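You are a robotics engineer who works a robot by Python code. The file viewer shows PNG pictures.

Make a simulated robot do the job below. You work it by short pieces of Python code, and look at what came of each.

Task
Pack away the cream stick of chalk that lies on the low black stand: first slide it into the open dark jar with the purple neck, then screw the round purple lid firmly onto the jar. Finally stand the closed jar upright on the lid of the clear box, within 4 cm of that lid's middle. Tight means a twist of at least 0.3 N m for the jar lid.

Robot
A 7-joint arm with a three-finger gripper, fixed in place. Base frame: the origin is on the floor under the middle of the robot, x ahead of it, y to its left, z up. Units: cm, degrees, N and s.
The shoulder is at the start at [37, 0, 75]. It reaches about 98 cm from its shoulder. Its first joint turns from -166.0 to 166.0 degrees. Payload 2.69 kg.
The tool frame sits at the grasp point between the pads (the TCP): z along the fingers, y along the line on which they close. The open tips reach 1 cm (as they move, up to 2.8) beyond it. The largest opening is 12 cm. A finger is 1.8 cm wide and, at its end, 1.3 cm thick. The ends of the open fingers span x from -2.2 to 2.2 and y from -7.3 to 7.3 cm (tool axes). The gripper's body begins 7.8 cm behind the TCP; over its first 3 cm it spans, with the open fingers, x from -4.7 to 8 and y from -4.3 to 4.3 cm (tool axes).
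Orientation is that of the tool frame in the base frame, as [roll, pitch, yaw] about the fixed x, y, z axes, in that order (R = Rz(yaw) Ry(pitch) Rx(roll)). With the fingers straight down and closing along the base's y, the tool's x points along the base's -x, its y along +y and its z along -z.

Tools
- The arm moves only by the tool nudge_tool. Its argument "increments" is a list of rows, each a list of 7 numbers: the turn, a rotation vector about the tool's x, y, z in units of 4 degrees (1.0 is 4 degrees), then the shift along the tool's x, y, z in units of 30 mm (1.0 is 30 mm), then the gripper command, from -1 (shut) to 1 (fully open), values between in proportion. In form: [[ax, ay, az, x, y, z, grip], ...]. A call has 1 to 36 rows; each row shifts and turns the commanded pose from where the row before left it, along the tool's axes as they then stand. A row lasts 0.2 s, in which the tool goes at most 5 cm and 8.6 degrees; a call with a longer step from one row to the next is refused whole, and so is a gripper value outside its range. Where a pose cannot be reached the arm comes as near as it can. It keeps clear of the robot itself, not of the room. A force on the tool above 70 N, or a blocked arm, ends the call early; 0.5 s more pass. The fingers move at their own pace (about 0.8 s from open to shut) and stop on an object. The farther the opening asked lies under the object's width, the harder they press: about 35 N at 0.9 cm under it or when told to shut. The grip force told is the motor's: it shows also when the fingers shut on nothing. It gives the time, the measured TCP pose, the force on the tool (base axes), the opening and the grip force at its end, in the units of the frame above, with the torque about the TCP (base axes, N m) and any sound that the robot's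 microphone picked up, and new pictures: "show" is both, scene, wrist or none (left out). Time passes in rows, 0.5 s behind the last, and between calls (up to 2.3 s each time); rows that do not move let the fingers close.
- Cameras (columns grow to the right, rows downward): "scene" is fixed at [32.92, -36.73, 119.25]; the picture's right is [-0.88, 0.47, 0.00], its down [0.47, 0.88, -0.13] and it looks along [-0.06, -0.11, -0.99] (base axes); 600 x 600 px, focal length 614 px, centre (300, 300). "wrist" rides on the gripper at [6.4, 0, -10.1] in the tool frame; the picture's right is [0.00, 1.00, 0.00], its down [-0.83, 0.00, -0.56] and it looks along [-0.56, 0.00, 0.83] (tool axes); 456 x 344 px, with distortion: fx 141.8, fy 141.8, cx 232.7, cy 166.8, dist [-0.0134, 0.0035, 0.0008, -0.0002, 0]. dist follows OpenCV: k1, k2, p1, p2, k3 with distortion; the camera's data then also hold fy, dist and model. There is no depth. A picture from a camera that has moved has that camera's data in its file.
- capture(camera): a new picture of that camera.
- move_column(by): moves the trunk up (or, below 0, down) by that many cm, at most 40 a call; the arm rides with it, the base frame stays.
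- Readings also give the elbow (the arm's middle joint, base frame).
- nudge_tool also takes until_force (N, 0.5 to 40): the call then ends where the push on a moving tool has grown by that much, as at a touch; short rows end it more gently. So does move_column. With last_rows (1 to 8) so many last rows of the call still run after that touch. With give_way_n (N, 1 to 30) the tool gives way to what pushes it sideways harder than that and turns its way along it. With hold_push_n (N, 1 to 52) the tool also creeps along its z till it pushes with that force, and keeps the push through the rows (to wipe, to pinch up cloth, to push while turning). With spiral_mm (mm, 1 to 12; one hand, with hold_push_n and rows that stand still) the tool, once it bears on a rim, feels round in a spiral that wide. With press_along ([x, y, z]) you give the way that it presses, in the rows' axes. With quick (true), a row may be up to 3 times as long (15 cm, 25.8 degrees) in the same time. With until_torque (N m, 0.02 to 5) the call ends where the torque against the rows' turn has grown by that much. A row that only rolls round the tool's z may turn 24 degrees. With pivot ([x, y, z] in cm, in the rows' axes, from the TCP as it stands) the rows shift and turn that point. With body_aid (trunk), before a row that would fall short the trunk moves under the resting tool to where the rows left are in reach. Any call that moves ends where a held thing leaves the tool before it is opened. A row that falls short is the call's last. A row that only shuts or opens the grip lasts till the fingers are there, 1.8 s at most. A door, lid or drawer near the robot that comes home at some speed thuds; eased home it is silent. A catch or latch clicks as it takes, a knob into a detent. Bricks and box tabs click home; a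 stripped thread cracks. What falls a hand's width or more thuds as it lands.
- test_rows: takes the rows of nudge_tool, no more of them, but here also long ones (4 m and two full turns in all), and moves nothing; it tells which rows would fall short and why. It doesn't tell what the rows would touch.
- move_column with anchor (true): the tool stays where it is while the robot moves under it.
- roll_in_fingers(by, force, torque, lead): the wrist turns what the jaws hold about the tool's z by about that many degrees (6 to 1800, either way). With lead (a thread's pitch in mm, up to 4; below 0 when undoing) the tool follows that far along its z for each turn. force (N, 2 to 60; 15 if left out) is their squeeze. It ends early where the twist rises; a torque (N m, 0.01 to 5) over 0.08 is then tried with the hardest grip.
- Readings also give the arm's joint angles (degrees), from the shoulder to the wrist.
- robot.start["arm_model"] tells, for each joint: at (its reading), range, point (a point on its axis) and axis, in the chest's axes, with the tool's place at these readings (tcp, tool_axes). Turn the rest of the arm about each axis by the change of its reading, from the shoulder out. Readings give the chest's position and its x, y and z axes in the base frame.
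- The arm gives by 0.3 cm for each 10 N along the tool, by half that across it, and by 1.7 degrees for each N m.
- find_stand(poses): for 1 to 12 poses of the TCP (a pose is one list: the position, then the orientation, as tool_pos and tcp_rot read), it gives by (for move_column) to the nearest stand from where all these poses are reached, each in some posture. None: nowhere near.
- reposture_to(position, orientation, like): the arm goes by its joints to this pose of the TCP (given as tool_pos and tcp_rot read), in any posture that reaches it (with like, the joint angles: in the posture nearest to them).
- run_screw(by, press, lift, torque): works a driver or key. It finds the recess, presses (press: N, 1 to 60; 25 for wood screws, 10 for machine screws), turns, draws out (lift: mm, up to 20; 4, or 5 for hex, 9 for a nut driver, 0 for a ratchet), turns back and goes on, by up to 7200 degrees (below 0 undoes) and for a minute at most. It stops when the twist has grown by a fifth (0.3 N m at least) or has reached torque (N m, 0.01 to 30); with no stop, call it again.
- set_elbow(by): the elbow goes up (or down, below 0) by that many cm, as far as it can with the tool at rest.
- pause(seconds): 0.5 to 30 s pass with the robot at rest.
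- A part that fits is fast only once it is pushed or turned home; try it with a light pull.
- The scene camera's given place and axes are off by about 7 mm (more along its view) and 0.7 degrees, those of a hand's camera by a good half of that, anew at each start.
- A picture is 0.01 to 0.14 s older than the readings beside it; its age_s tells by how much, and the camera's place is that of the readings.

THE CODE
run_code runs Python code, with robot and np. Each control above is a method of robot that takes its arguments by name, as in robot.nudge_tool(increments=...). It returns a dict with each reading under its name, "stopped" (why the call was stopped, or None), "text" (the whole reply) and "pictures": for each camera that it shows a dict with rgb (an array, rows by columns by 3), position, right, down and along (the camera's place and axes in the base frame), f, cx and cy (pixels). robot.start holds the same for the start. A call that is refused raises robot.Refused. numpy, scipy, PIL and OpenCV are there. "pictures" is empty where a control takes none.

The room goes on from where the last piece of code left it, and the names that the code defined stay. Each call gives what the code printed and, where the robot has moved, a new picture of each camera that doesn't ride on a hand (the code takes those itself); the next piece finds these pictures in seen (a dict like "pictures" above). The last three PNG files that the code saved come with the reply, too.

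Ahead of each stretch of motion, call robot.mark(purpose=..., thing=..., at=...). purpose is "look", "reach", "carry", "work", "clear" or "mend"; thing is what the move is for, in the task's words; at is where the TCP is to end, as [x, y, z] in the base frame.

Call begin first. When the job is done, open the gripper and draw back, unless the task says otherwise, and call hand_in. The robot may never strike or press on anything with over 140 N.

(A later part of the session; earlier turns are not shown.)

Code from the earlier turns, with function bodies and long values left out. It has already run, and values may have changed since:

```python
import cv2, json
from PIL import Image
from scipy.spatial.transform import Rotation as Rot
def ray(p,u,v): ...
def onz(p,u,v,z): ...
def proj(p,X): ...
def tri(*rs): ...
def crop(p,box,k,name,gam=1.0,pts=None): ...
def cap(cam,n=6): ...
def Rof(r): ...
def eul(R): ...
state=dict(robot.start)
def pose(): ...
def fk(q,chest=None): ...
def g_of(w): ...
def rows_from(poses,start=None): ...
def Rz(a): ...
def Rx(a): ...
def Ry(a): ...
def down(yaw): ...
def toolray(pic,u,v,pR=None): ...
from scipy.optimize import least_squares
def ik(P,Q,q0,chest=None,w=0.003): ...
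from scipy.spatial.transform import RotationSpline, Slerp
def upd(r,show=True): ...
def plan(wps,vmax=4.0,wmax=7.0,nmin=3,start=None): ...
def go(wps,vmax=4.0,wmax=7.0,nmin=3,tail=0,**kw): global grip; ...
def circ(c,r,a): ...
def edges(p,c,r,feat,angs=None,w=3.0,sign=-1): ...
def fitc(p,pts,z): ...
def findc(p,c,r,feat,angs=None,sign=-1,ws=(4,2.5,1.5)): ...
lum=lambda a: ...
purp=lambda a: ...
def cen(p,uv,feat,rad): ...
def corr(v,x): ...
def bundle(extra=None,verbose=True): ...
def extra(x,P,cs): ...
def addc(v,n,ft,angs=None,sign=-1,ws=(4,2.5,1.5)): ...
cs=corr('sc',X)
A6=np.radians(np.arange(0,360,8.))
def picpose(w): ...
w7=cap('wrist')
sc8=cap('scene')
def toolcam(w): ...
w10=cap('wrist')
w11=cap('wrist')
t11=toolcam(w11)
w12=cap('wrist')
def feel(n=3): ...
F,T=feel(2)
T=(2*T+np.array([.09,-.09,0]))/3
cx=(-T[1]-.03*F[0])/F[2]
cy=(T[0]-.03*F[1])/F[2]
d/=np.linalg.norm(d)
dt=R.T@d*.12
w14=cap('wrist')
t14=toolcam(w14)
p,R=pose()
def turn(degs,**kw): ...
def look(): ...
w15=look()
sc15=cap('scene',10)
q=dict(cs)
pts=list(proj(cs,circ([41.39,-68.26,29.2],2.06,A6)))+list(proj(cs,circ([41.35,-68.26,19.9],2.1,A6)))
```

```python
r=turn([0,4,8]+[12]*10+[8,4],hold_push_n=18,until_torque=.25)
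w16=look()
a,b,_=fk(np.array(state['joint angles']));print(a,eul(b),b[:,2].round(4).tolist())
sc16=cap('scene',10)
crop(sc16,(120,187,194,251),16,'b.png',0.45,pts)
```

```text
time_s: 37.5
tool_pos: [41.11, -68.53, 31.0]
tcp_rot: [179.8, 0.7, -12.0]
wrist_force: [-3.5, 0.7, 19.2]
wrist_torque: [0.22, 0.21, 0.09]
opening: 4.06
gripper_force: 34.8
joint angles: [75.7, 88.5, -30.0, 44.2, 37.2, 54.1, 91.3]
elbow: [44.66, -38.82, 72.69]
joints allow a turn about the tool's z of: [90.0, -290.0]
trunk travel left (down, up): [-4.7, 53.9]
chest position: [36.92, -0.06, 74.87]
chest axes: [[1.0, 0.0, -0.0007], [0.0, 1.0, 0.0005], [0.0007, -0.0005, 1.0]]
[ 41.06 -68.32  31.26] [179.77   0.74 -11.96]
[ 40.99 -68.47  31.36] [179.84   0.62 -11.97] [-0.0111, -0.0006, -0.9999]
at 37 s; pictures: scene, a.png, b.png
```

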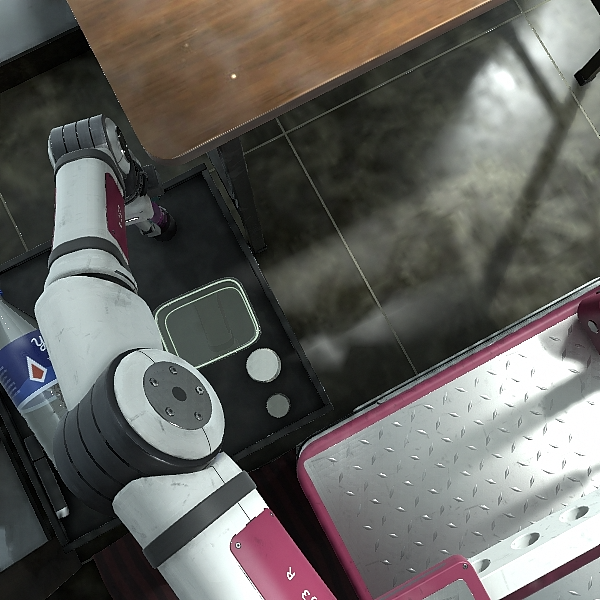

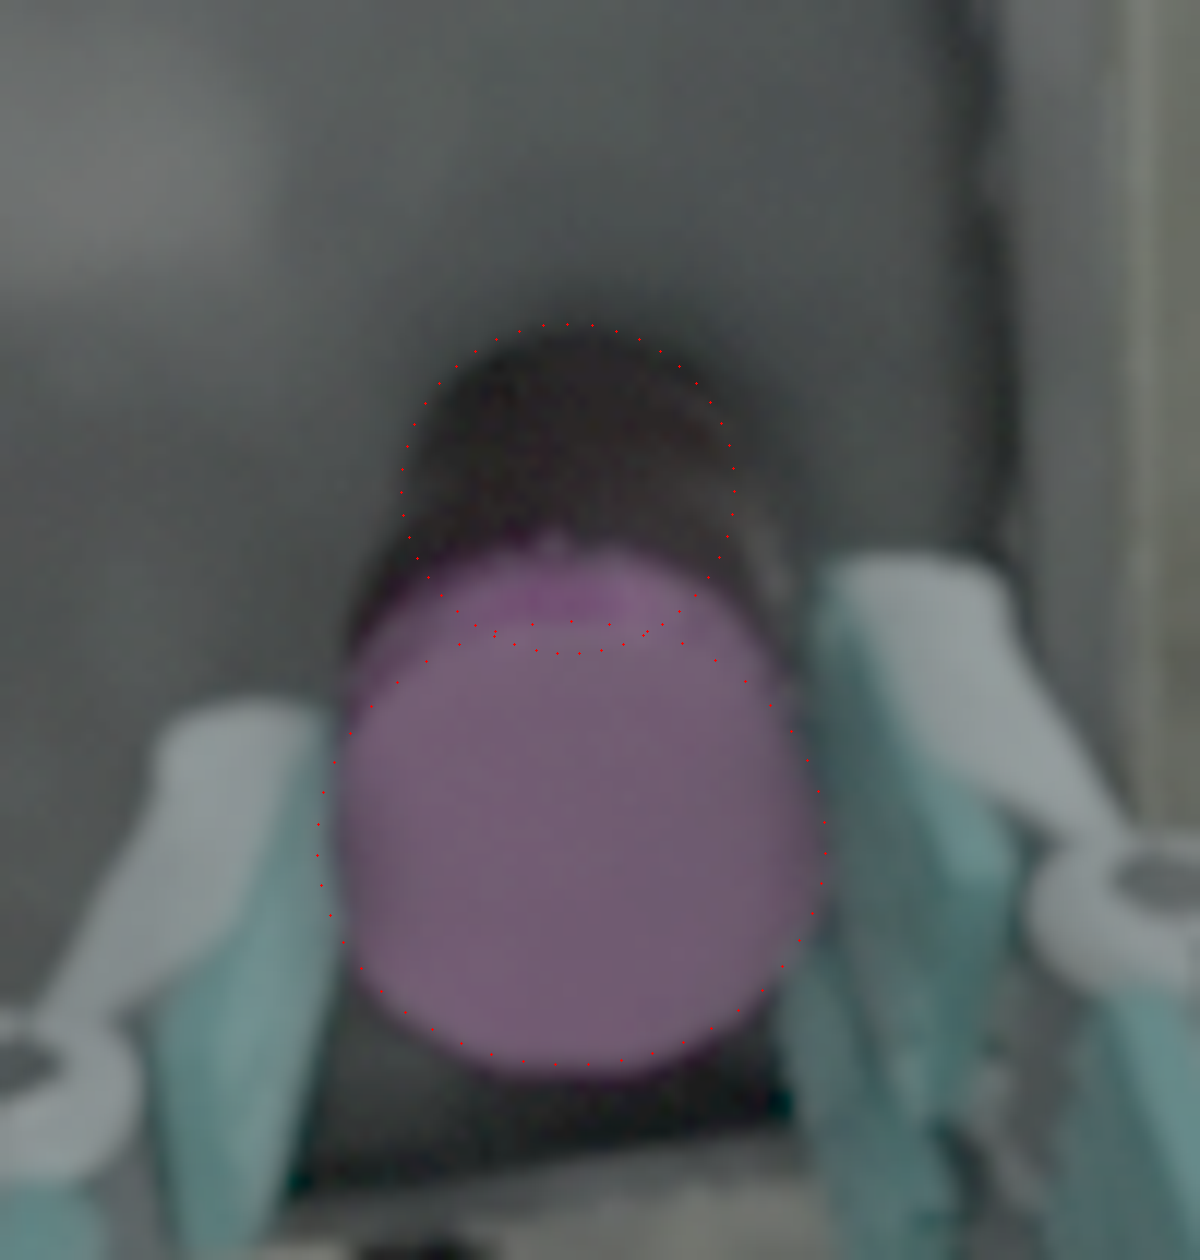

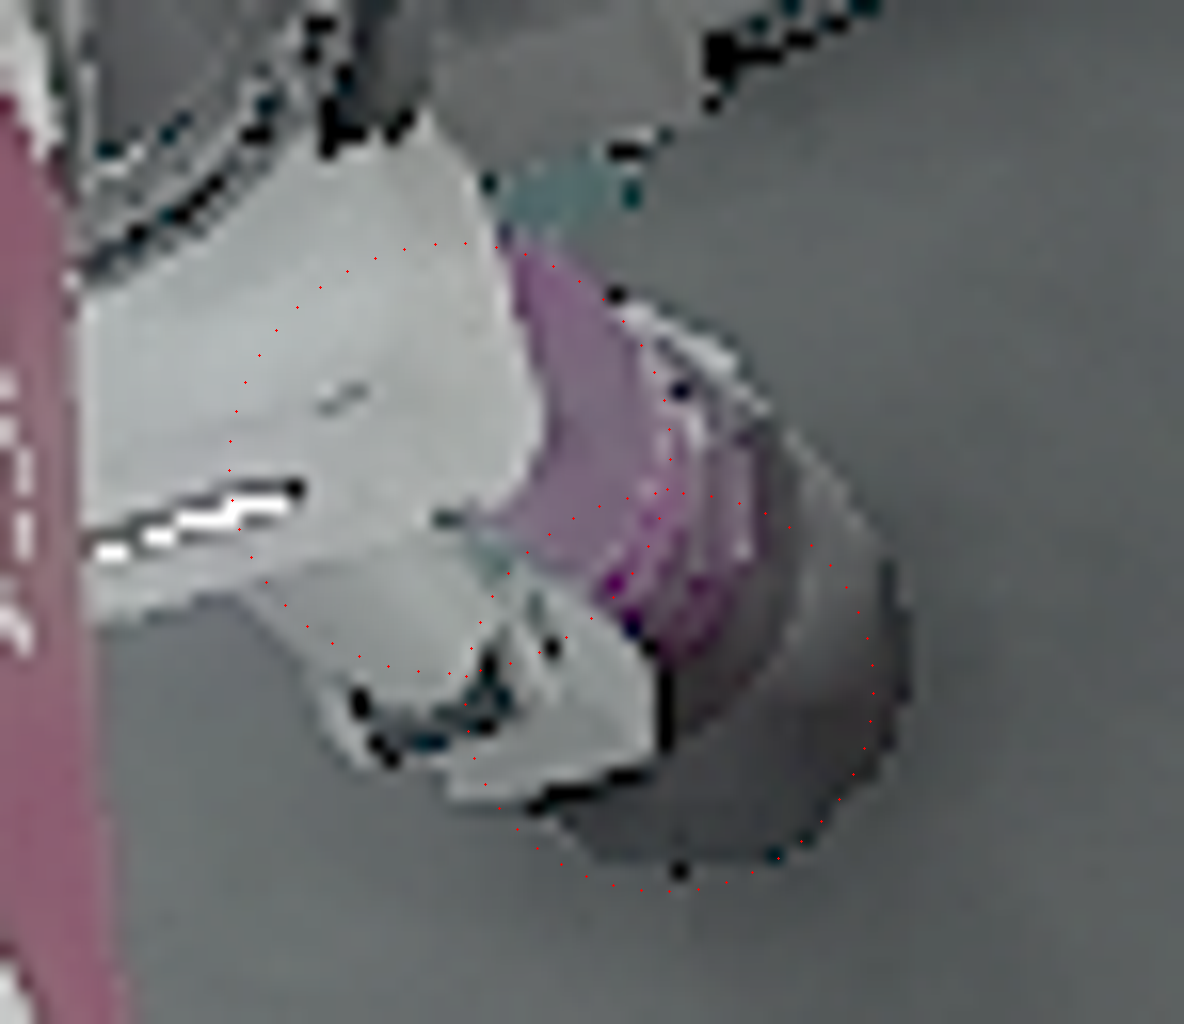

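```python
p,R=pose()
robot.mark(purpose='mend',thing='round purple lid',at=[41.0,-68.4,33.7])
r=upd(robot.nudge_tool(increments=[[0,0,0,0,0,-d/3,-1] for d in (.2,.3,.3,.5,.8,.7,.4)]))
w17=cap('wrist',12);t17=toolcam(w17);p,R=pose();p17=pose();print(picpose(w17)[0],eul(picpose(w17)[1]))
crop(w17,(185,85,285,190),12,'a.png',0.45,list(proj(t17,circ([0,0,p[2]-28.1],1.75,A6)))+list(proj(t17,circ([0,0,p[2]-19.9],2.1,A6))))
sc17=cap('scene',12)
crop(sc17,(120,187,194,251),16,'b.png',0.45,list(proj(cs,circ([41.39,-68.26,p[2]-1.9],2.06,A6)))+list(proj(cs,circ([41.35,-68.26,19.9],2.1,A6)))+list(proj(cs,circ([41.42,-68.32,28.1],1.51,A6))))
crop(sc8,(120,187,194,251),16,'c.png',0.45,list(proj(cs,circ([41.35,-68.26,19.9],2.1,A6)))+list(proj(cs,circ([41.42,-68.32,28.1],1.51,A6))))
```

```text
time_s: 39.1
tool_pos: [41.32, -68.13, 33.3]
tcp_rot: [179.9, 0.4, -12.2]
wrist_force: [0.0, -0.4, 0.3]
wrist_torque: [-0.01, 0.0, -0.02]
opening: 4.06
gripper_force: 33.9
joint angles: [74.8, 84.5, -29.5, 49.4, 37.4, 53.3, 89.8]
elbow: [45.37, -38.52, 75.78]
joints allow a turn about the tool's z of: [90.0, -290.0]
trunk travel left (down, up): [-4.7, 53.9]
chest position: [36.95, -0.11, 74.85]
chest axes: [[1.0, 0.0, -0.0011], [0.0, 1.0, 0.0012], [0.0011, -0.0012, 1.0]]
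[ 41.2  -68.06  33.4 ] [179.73   0.34 -12.12]
at 39 s; pictures: scene, a.png, b.png, c.png
```

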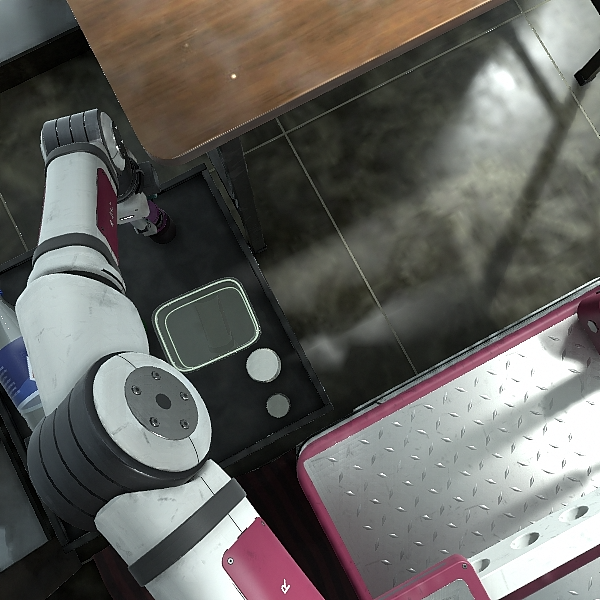

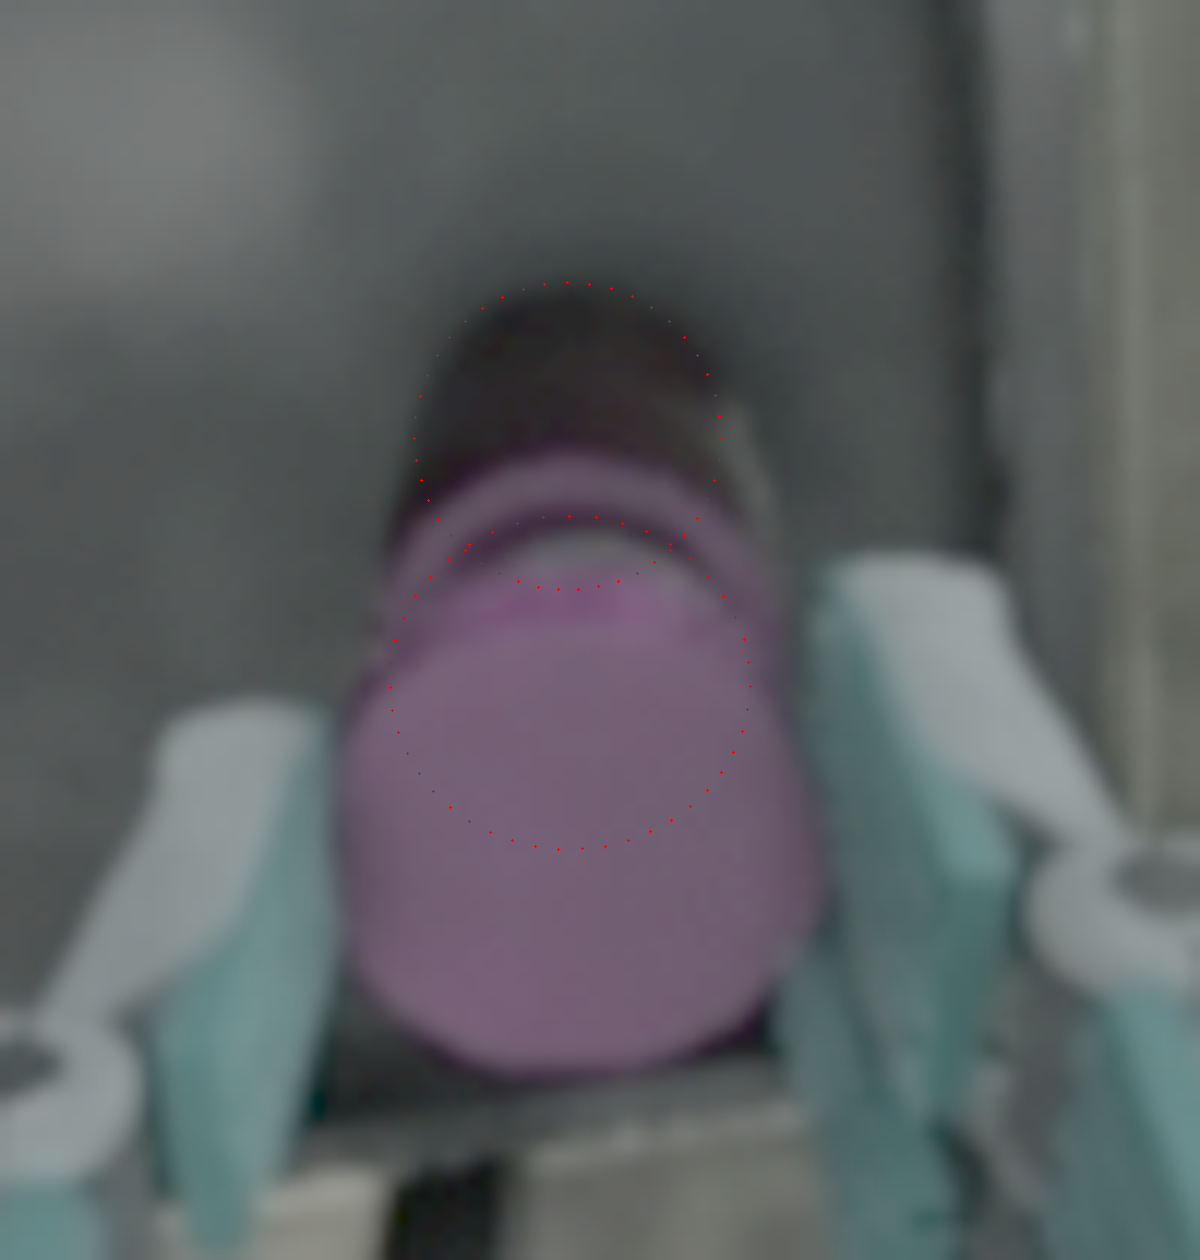

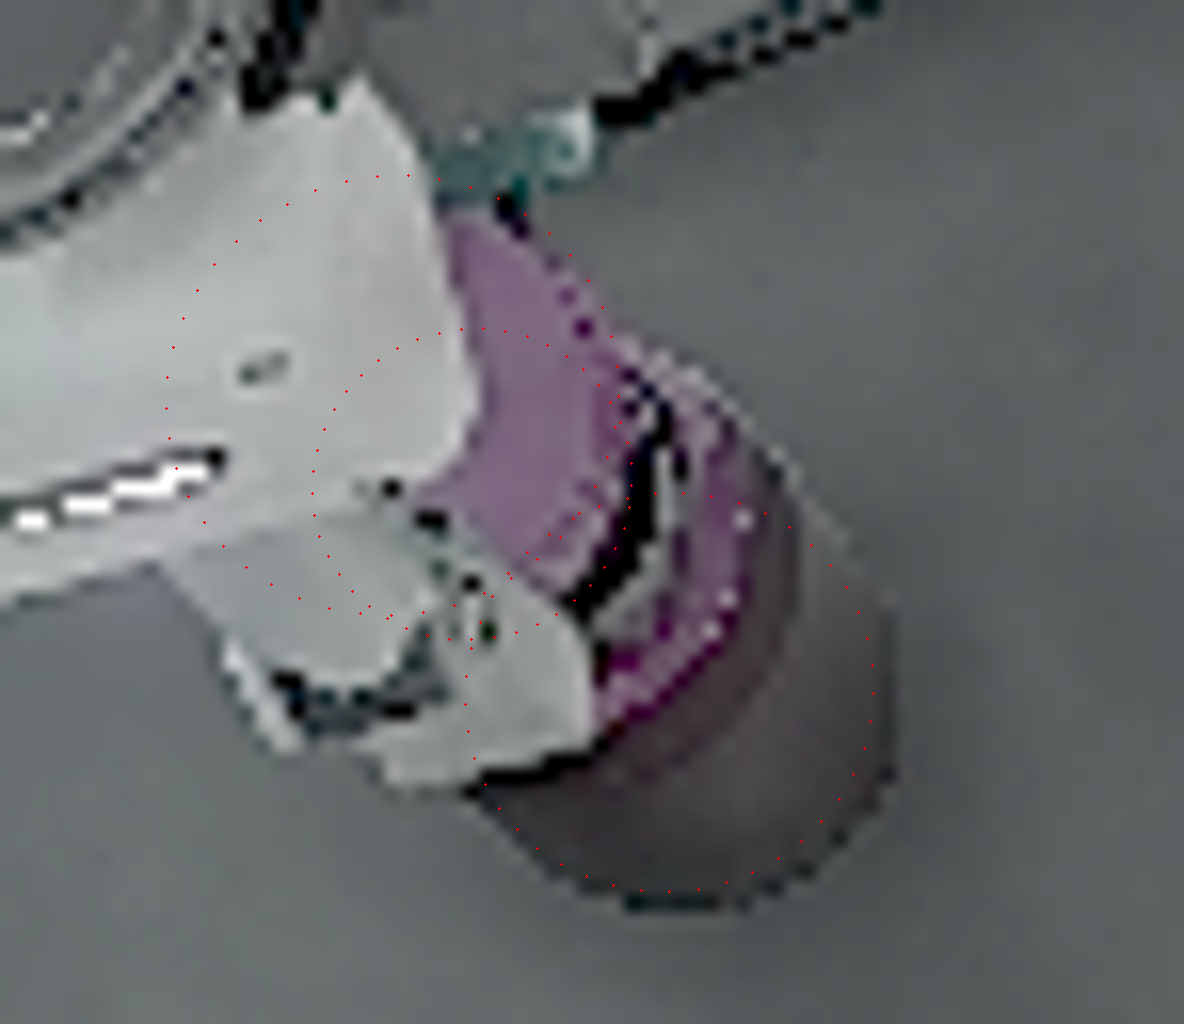

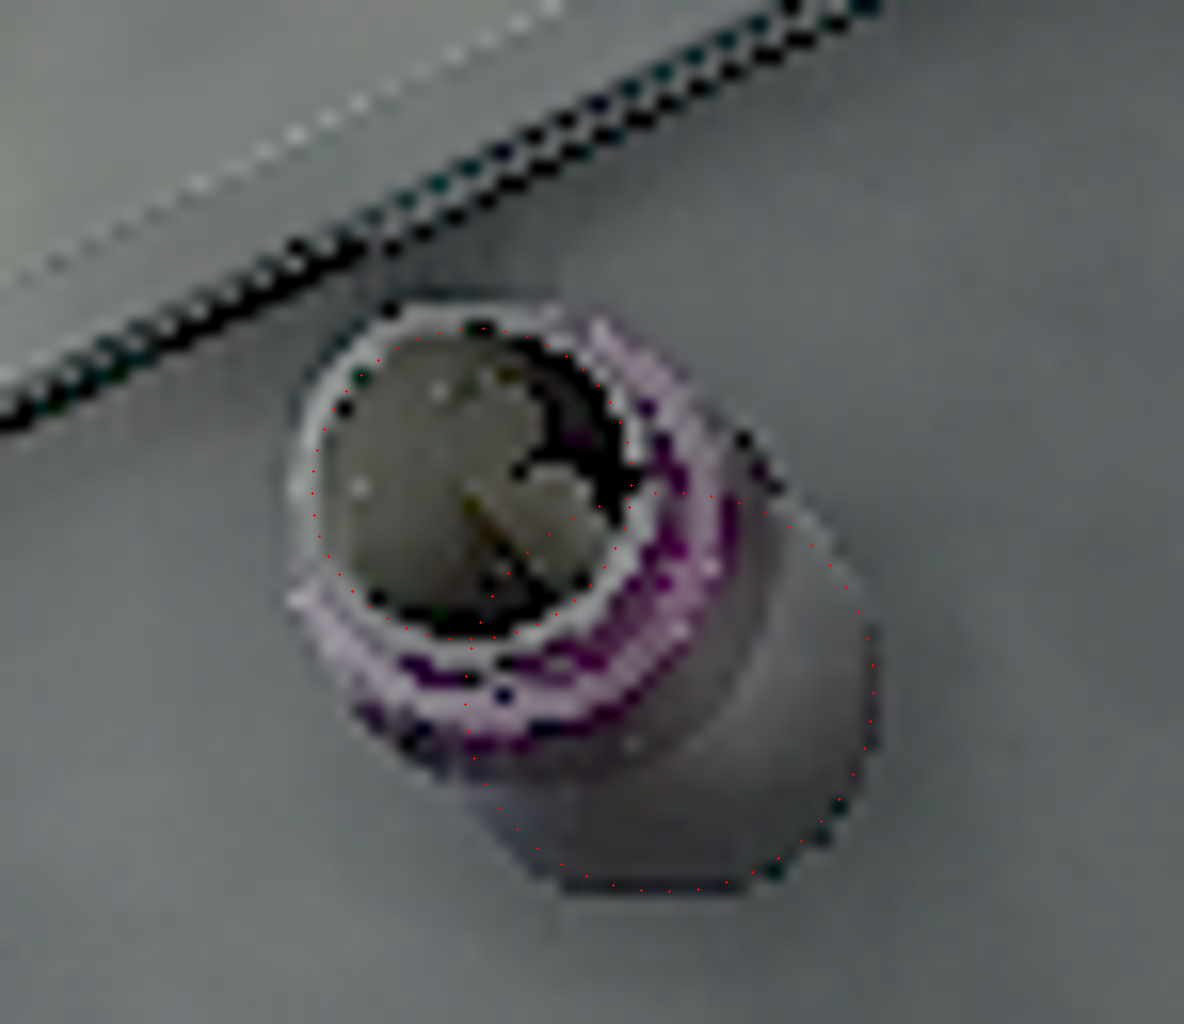

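```python
RB=lambda a:a[...,0]+a[...,2]-2*a[...,1]
Y=lambda a:.299*a[...,0]+.587*a[...,1]+.114*a[...,2]
for n,w_ in [('10',w10),('11',w11),('12',w12),('14',w14),('15',w15),('16',w16),('17',w17)]:
    t=toolcam(w_)
    c,rr,sd,e=findc(t,np.array([0,0,1.9]),2.06,RB,np.arange(80,281,5.),ws=(2.5,2));print(n,'lid chroma',c.round(3).tolist(),round(rr,3),round(sd,3))
tiles=[]
for w_ in (w11,w17,w12,w14,w15,w16):
    a=Y(w_['rgb'].astype(float))[108:182,205:261];a=np.clip(a/95,0,1)**.6*255
    tiles.append(cv2.resize(a,None,fx=8,fy=8,interpolation=cv2.INTER_CUBIC).clip(0,255).astype(np.uint8))
Image.fromarray(np.vstack([np.hstack(tiles[:3]),np.hstack(tiles[3:])])).save('a.png')
for n,w_ in [('11',w11),('17',w17),('12',w12),('14',w14),('15',w15),('16',w16),('10',w10)]:
    print(n,Y(w_['rgb'].astype(float))[118:141,231:235].mean(1).round().astype(int).tolist())
a=Y(w7['rgb'].astype(float))[155:200,208:256];a=np.clip(a/70,0,1)**.6*255
Image.fromarray(cv2.resize(a,None,fx=20,fy=20,interpolation=cv2.INTER_CUBIC).clip(0,255).astype(np.uint8)).save('b.png')
```

```text
10 lid chroma [-0.079, 0.047, 1.9] 2.027 0.051
11 lid chroma [-0.069, 0.04, 1.9] 2.02 0.052
12 lid chroma [-0.043, 0.003, 1.9] 2.016 0.044
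14 lid chroma [-0.096, 0.037, 1.9] 1.991 0.036
15 lid chroma [-0.047, 0.025, 1.9] 2.037 0.05
16 lid chroma [-0.114, 0.036, 1.9] 2.016 0.052
17 lid chroma [-0.112, 0.038, 1.9] 2.022 0.042
11 [7, 6, 7, 15, 24, 25, 18, 11, 11, 21, 26, 18, 5, 7, 20, 31, 34, 35, 36, 38, 36, 34, 33]
17 [5, 5, 5, 5, 9, 17, 23, 24, 21, 13, 9, 16, 27, 32, 33, 33, 33, 33, 35, 39, 39, 37, 37]
12 [7, 6, 8, 10, 9, 7, 6, 6, 5, 6, 11, 17, 16, 16, 22, 29, 32, 33, 34, 36, 35, 33, 32]
14 [5, 6, 7, 7, 7, 7, 6, 6, 7, 7, 12, 17, 17, 16, 22, 29, 32, 33, 35, 36, 36, 34, 33]
15 [4, 5, 6, 7, 8, 8, 8, 9, 10, 11, 12, 14, 16, 14, 17, 24, 25, 25, 30, 38, 44, 46, 47]
16 [4, 4, 4, 4, 5, 5, 5, 5, 5, 5, 6, 8, 12, 17, 23, 28, 31, 30, 31, 36, 37, 35, 35]
10 [22, 21, 21, 21, 20, 20, 19, 19, 18, 16, 14, 12, 10, 10, 11, 13, 15, 16, 22, 31, 35, 35, 34]
at 39 s; pictures: a.png, b.png
```

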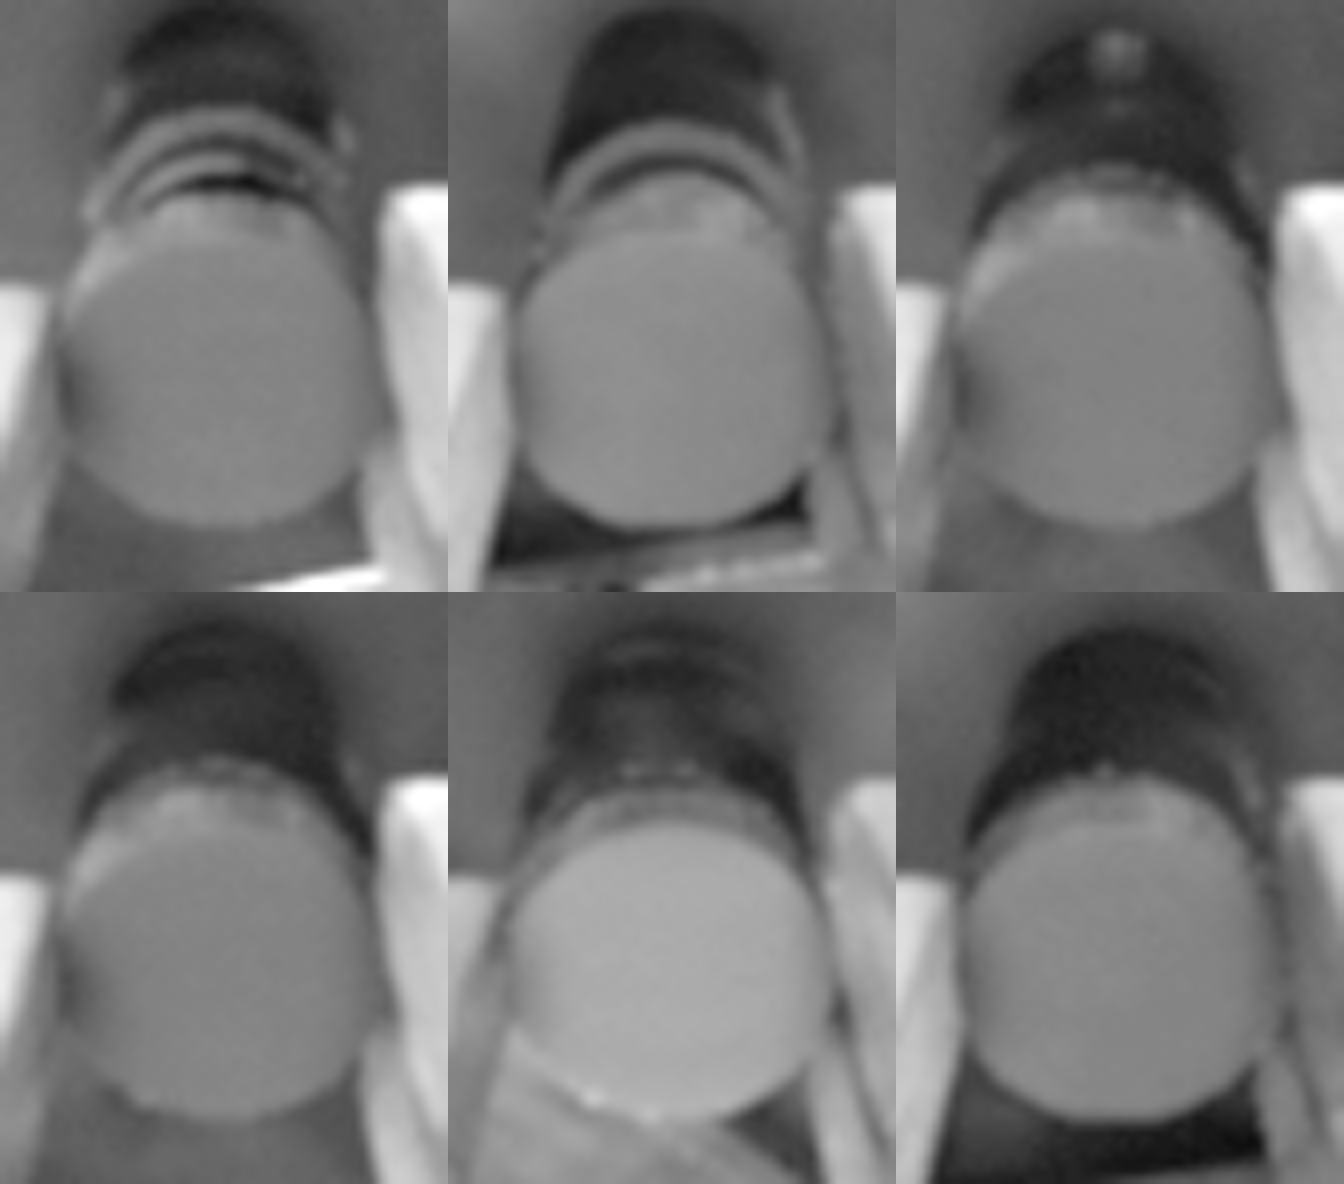

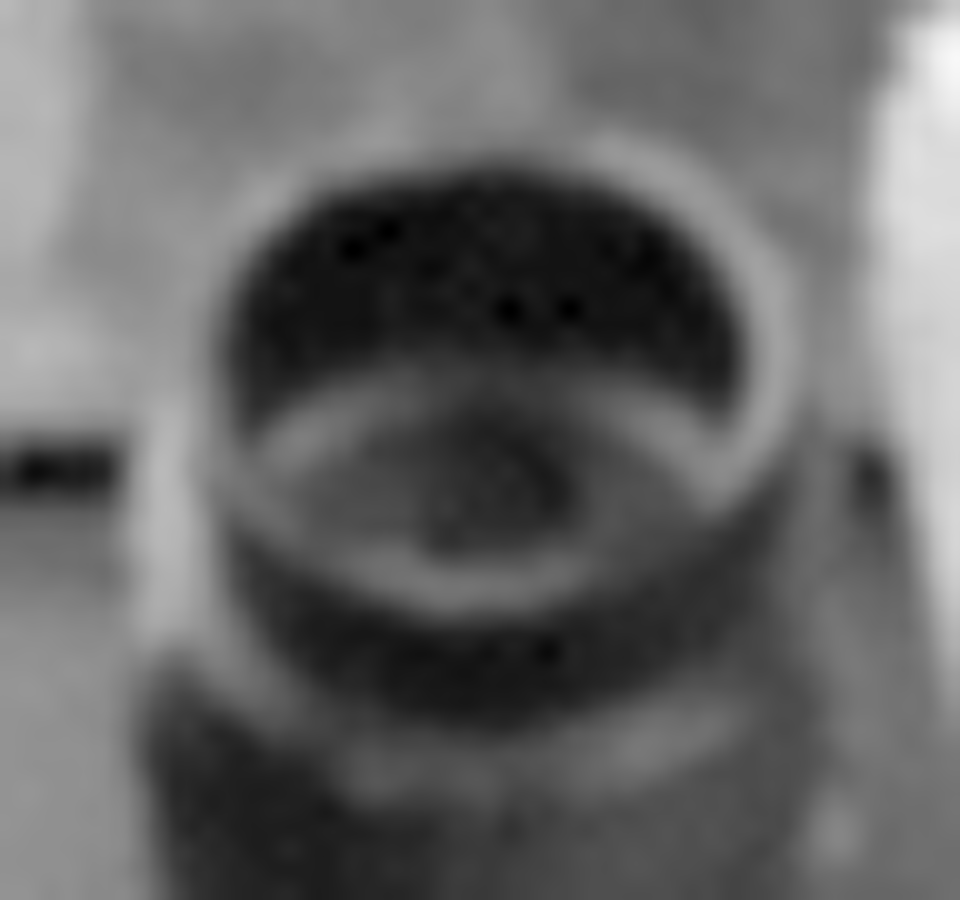

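```python
def atx(t,v,x):
    o,d=ray(t,232.5,v);return o+d*(x-o[0])/d[0]
c,rr,sd,e=findc(toolcam(w15),np.array([0,0,1.9]),2.06,Y,np.r_[np.arange(-60,61,5.),np.arange(120,170,5.)],ws=(2,1.5));print(c,rr,sd)
for zt in (1.7,1.9,2.2):
    xn=onz(t11,232.5,136.6,zt)[0];xf=onz(t11,232.5,173.3,zt)[0]
    zb=atx(t11,131.9,xn)[2]
    print('lid top',zt,'r',(xn-xf)/2,'cx',(xn+xf)/2,'bottom',zb,' e11',onz(t11,232.5,127.9,zb+2.58)[0]-1.63-(xn+xf)/2,'ring11',onz(t11,232.5,121.0,zb+2.58+1.0)[0]-(xn+xf)/2,'ring17',onz(t11,232.5,122.6,zb+2.2+1.0)[0]-(xn+xf)/2,'ring12',onz(t11,232.5,127.9,zb+1.0)[0]-(xn+xf)/2)
for n,w_,dz in (('11',w11,5.58),('17',w17,5.2)):
    c,rr,sd,e=findc(toolcam(w_),np.array([0,0,dz+1]),2.08,Y,np.arange(-60,61,4.),ws=(2,));
    Xs=np.array([onz(t11,u,v,dz+1)[:2] for u,v in e]);f=least_squares(lambda x:np.linalg.norm(Xs-x,axis=1)-2.1,[0,0],loss='soft_l1',f_scale=.03);print(n,'ring',c,rr,f.x.round(3).tolist())
def fixfit(pic,c,r,feat,angs,sign=-1,w=1.5):
    q=dict(cs);q['rgb']=pic['rgb'];c=np.array(c,float)
    for _ in range(3):
        e=edges(q,c,r,feat,angs,w,sign);Xs=np.array([onz(q,u,v,c[2])[:2] for u,v in e])
        f=least_squares(lambda x:np.linalg.norm(Xs-x,axis=1)-r,c[:2],loss='soft_l1',f_scale=.03);c[:2]=f.x
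    return c.round(3).tolist(),round(np.std(f.fun),3),len(e)
for n,pic,c0 in (('8',sc8,(41.35,-68.26)),('15',sc15,(41.35,-68.4)),('16',sc16,(40.9,-68.3)),('17',sc17,(41.25,-68.0))):
    print(n,'base',fixfit(pic,[*c0,19.9],2.16,Y,np.arange(50,165,4.),1))
print('rim17',fixfit(sc17,[41.32,-68.04,28.1],1.51,Y,np.arange(100,165,3.),1))
pts=list(proj(cs,circ([41.56,-68.19,31.45],2.06,A6)))+list(proj(cs,circ([41.56,-68.19,30.3],2.06,A6[8:26])))+list(proj(cs,circ([41.32,-68.04,28.1],1.51,A6[8:26])))+list(proj(cs,circ([41.32,-68.04,27.1],2.1,A6[8:28])))
crop(sc17,(140,194,180,236),28,'a.png',0.45,pts)
```

```text
[-0.05  0.01  1.9 ] 2.0513975289926694 0.032842275059430166
lid top 1.7 r 2.013543909767489 cx 0.09929324329372413 bottom 2.860934069413938  e11 -0.10585304173943655 ring11 2.0010300018711984 ring17 1.9301718960556808 ring12 2.061038729786957
lid top 1.9 r 2.0476378208879282 cx -0.015999161549001606 bottom 3.080591342735513  e11 -0.06520125879688621 ring11 2.0525193892487827 ring17 1.9791997474994218 ring12 2.1016905127295065
lid top 2.2 r 2.0987786875685877 cx -0.1889377688130902 bottom 3.410077252717871  e11 -0.0042235843830593645 ring11 2.1297534703151633 ring17 2.052741524665034 ring12 2.1626681871433333
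11 ring [-0.02  0.04  6.58] 2.0788787495948484 [-0.044, 0.036]
17 ring [-0.03  0.06  6.2 ] 1.988303996149642 [-0.161, 0.063]
8 base ([41.318, -68.203, 19.9], np.float64(0.035), 29)
15 base ([41.46, -68.405, 19.9], np.float64(0.063), 27)
16 base ([40.921, -68.368, 19.9], np.float64(0.048), 29)
17 base ([41.231, -67.999, 19.9], np.float64(0.029), 29)
rim17 ([41.263, -68.123, 28.1], np.float64(0.016), 22)
at 39 s; pictures: a.png
```

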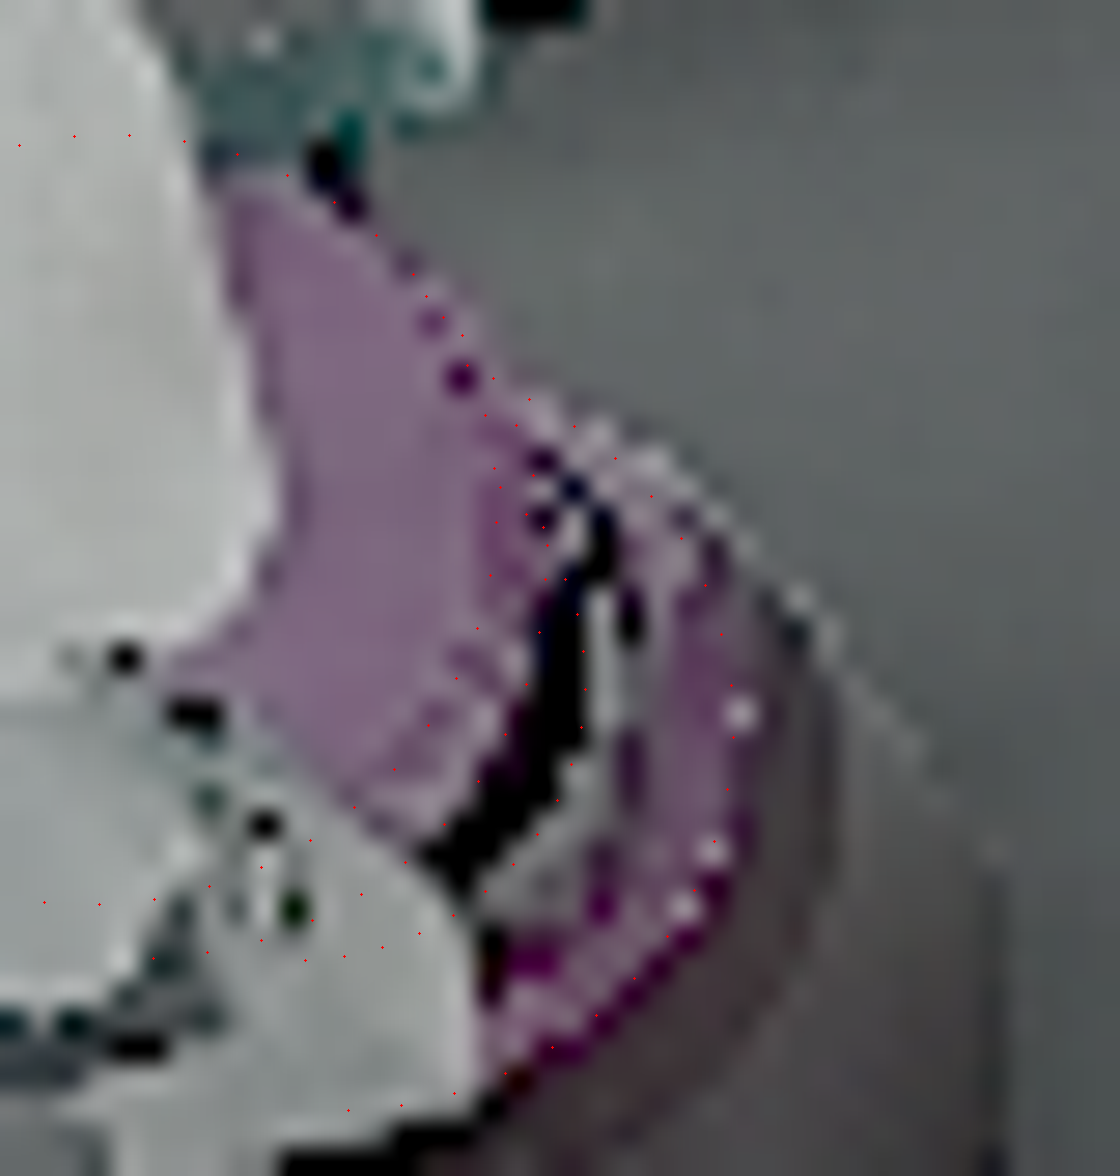

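```python
def meanpose(w):
    p,R=pose();pp,RR=picpose(w);return (p+pp-[0,0,.1])/2,Rot.from_matrix([R,RR]).mean().as_matrix()
p,R=meanpose(w17)
T=p+[-.216,0,0];T[2]=32.6
robot.mark(purpose='mend',thing='round purple lid',at=[round(T[0],2),round(T[1],2),30.6])
rolls=[-8,-16]+[-23.5]*9+[-16]
rows=[[0,0,a/4,0,0,0,-1] for a in rolls]
R1=R@Rz(sum(rolls));Rt=down(75);sl=Slerp([0,1],Rot.from_matrix([R1,Rt]))
rows+=rows_from([(p+(T-p)*s_,sl(u_).as_matrix(),-1) for s_,u_ in ((.35,.5),(.75,.85),(1,1))],(p,R1))
print(robot.test_rows(increments=rows)['text'])
r=upd(robot.nudge_tool(increments=rows))
def ringfit(w_,dz):
    t=toolcam(w_);c=np.array([0,0,dz+1.])
    for _ in range(2):
        e=edges(t,c,2.1,Y,np.arange(-60,61,4.),2,-1)
        Xs=np.array([onz(t,u,v,dz+1)[:2] for u,v in e]);f=least_squares(lambda x:np.linalg.norm(Xs-x,axis=1)-2.1,[0,0],loss='soft_l1',f_scale=.03);c[:2]=f.x
    return f.x.round(3).tolist(),round(np.std(f.fun),3),len(e)
def tile(ws,name='a.png'):
    tiles=[]
    for w_ in ws:
        a=Y(w_['rgb'].astype(float))[108:182,205:261];a=np.clip(a/95,0,1)**.6*255
        tiles.append(cv2.resize(a,None,fx=10,fy=10,interpolation=cv2.INTER_CUBIC).clip(0,255).astype(np.uint8))
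    Image.fromarray(np.hstack(tiles)).save(name)
w18=cap('wrist',12);p,R=meanpose(w18);print(p,eul(R),fk(np.array(state['joint angles']))[0]-[0,0,.35])
print(ringfit(w11,5.6),ringfit(w18,p[2]-28.1));tile([w11,w18])
print(Y(w18['rgb'].astype(float))[118:141,231:235].mean(1).round().astype(int).tolist())
```

```text
every row is in reach
time_s: 42.6
tool_pos: [40.98, -68.42, 32.86]
tcp_rot: [-179.8, 0.1, -105.1]
wrist_force: [-0.5, 0.2, -1.0]
wrist_torque: [0.01, -0.01, -0.01]
opening: 4.06
gripper_force: 34.1
joint angles: [93.8, 83.8, 18.0, 47.7, -23.0, 51.1, -151.7]
elbow: [35.44, -39.68, 75.62]
joints allow a turn about the tool's z of: [350.0, -30.0]
trunk travel left (down, up): [-4.7, 53.9]
chest position: [36.94, -0.12, 74.85]
chest axes: [[1.0, 0.0, -0.001], [0.0, 1.0, 0.0013], [0.001, -0.0013, 1.0]]
[ 40.99 -68.43  32.81] [-179.85    0.09 -105.02] [ 40.81 -68.39  32.73]
([-0.049, 0.036], np.float64(0.026), 31) ([-0.211, 0.028], np.float64(0.044), 31)
[8, 8, 7, 7, 8, 7, 10, 17, 24, 24, 17, 9, 7, 15, 26, 33, 35, 37, 38, 37, 35, 34, 34]
at 43 s; pictures: scene, a.png
```

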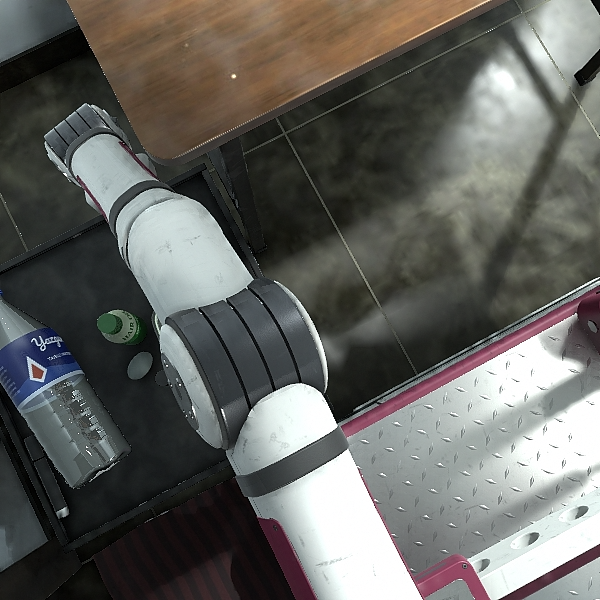

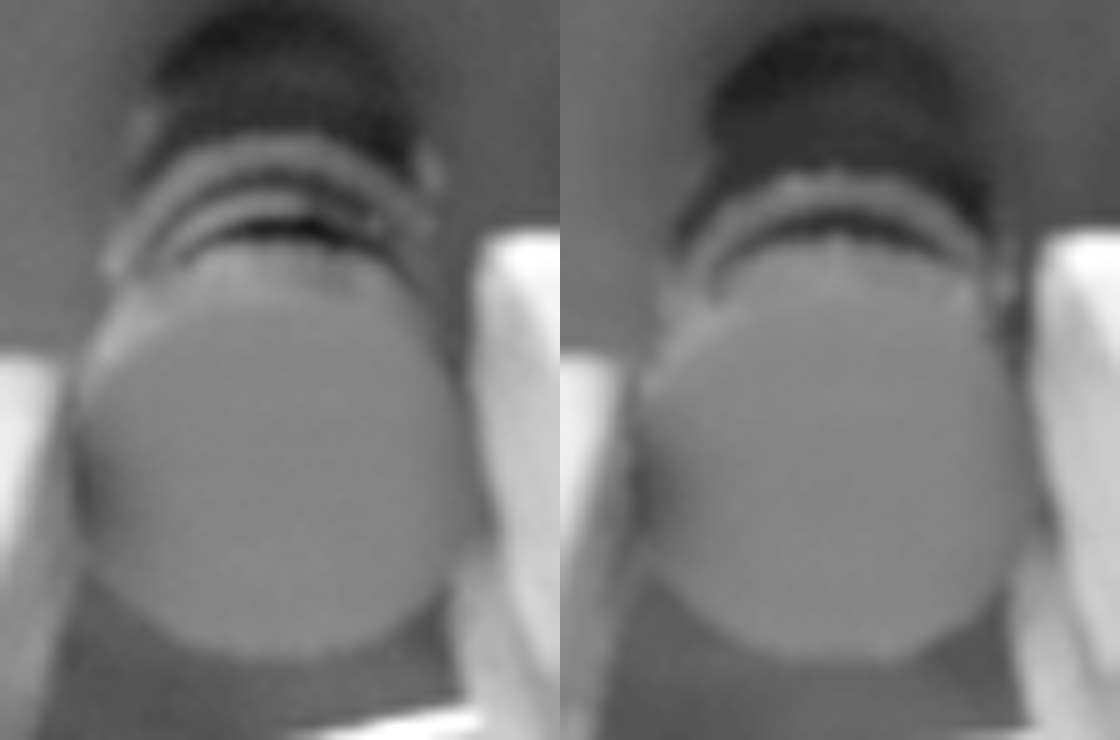

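```python
r=upd(robot.nudge_tool(increments=[[0,0,0,-.28*a/3,0,1.1*b/3,-1] for a,b in ((.45,.25),(.4,.45),(.15,.3))]))
w19=cap('wrist',12);p,R=meanpose(w19);print(p,eul(R),fk(np.array(state['joint angles']))[0]-[0,0,.35])
print(ringfit(w19,p[2]-28.1));tile([w12,w19])
print(Y(w19['rgb'].astype(float))[118:141,231:235].mean(1).round().astype(int).tolist())
# relative motion from the pictures (stand plane + rim + floor features)
def relmotion(wa,wb,pa,Ra):
    ga,gb=[np.clip((Y(w_['rgb'].astype(float))/160),0,1)**.5*255 for w_ in (wa,wb)];ga=ga.astype(np.uint8);gb=gb.astype(np.uint8)
    m=np.zeros_like(ga);m[5:245,5:451]=255;m[100:,150:325]=0
    a=cv2.goodFeaturesToTrack(ga,150,.02,5,mask=m);b,st,_=cv2.calcOpticalFlowPyrLK(ga,gb,a,None,winSize=(13,13),maxLevel=2)
    return a[st[:,0]==1,0],b[st[:,0]==1,0]
```

```text
time_s: 43.5
tool_pos: [41.13, -67.89, 31.56]
tcp_rot: [-179.8, 0.0, -105.1]
wrist_force: [0.9, -0.6, -0.3]
wrist_torque: [-0.02, 0.0, 0.0]
opening: 4.06
gripper_force: 34.5
joint angles: [93.6, 84.8, 17.8, 47.8, -23.1, 49.9, -151.4]
elbow: [35.58, -39.48, 74.87]
joints allow a turn about the tool's z of: [350.0, -30.0]
trunk travel left (down, up): [-4.7, 53.9]
chest position: [36.94, -0.12, 74.85]
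chest axes: [[1.0, 0.0, -0.001], [0.0, 1.0, 0.0013], [0.001, -0.0013, 1.0]]
[ 41.08 -67.93  31.53] [-179.87    0.03 -105.11] [ 41.02 -68.04  31.47]
([0.183, 0.009], np.float64(0.026), 29)
[7, 7, 7, 7, 7, 7, 10, 18, 25, 26, 21, 14, 8, 11, 21, 31, 35, 38, 39, 38, 35, 34, 33]
at 44 s; pictures: scene, a.png
```

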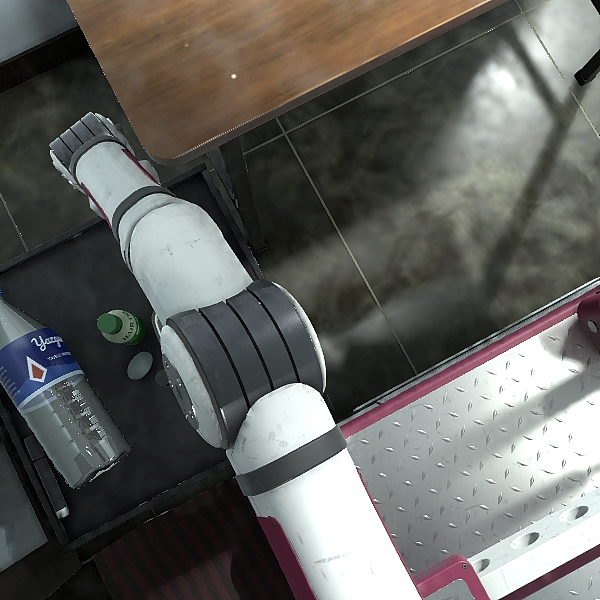

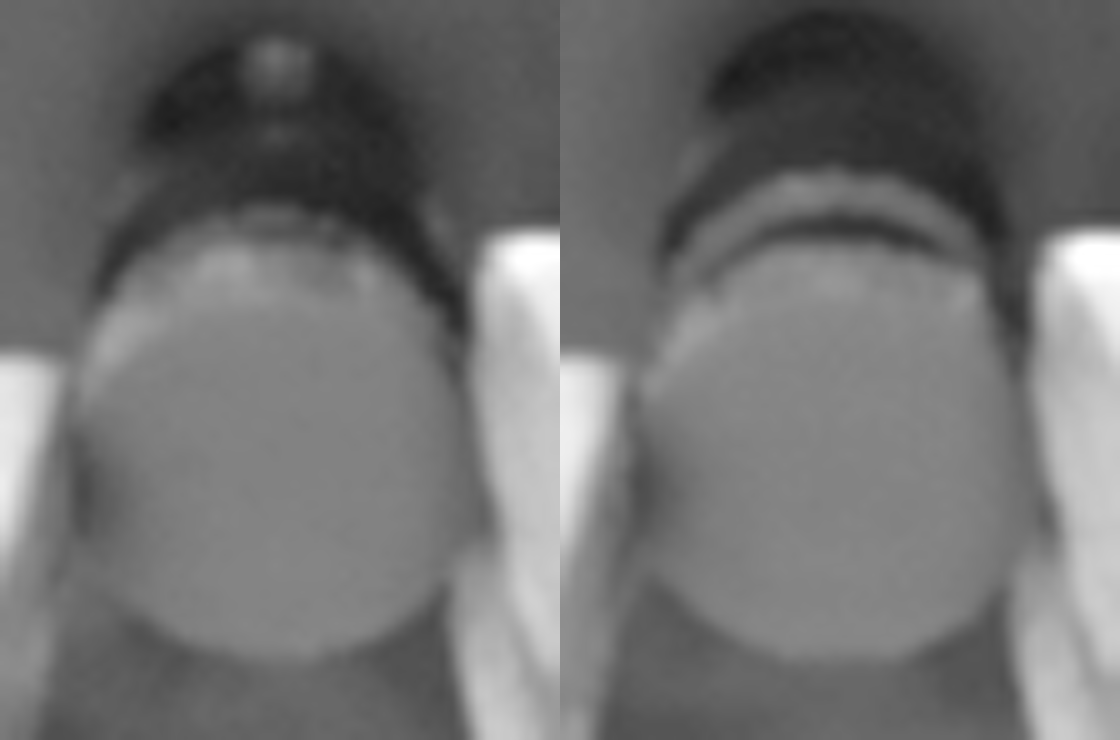

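```python
rows=[[0,0,0,.06/3,0,.04/3,-1],[0,0,0,.04/3,0,.06/3,-1]]+[[0,0,0,0,0,.1/3,-1]]*11
r=upd(robot.nudge_tool(increments=rows,until_force=3))
w20=cap('wrist',12);p,R=meanpose(w20);print(p,eul(R),fk(np.array(state['joint angles']))[0]-[0,0,.35])
print(ringfit(w20,p[2]-28.1));tile([w12,w20])
print(Y(w20['rgb'].astype(float))[118:141,231:235].mean(1).round().astype(int).tolist())
```

```text
time_s: 46.5
tool_pos: [41.0, -68.08, 30.69]
tcp_rot: [-179.9, 0.0, -105.1]
wrist_force: [-0.3, 0.0, 1.5]
wrist_torque: [0.02, 0.04, -0.01]
opening: 4.06
gripper_force: 34.5
joint angles: [93.4, 86.2, 17.8, 46.0, -23.1, 50.3, -151.7]
elbow: [35.91, -39.51, 73.75]
joints allow a turn about the tool's z of: [350.0, -20.0]
trunk travel left (down, up): [-4.7, 53.9]
chest position: [36.94, -0.11, 74.85]
chest axes: [[1.0, 0.0, -0.001], [0.0, 1.0, 0.0012], [0.001, -0.0012, 1.0]]
stopped in row 12: the force on the tool changed by as much as was asked; the commanded pose now lies on the row's line, as far along as the tool got
[ 41.08 -68.09  30.71] [-179.89    0.01 -105.12] [ 40.97 -68.13  30.67]
([-0.056, -0.086], np.float64(0.079), 27)
[5, 5, 5, 6, 6, 6, 5, 6, 6, 6, 9, 14, 18, 21, 29, 36, 39, 38, 37, 36, 35, 34, 34]
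at 46 s; pictures: scene, a.png
```

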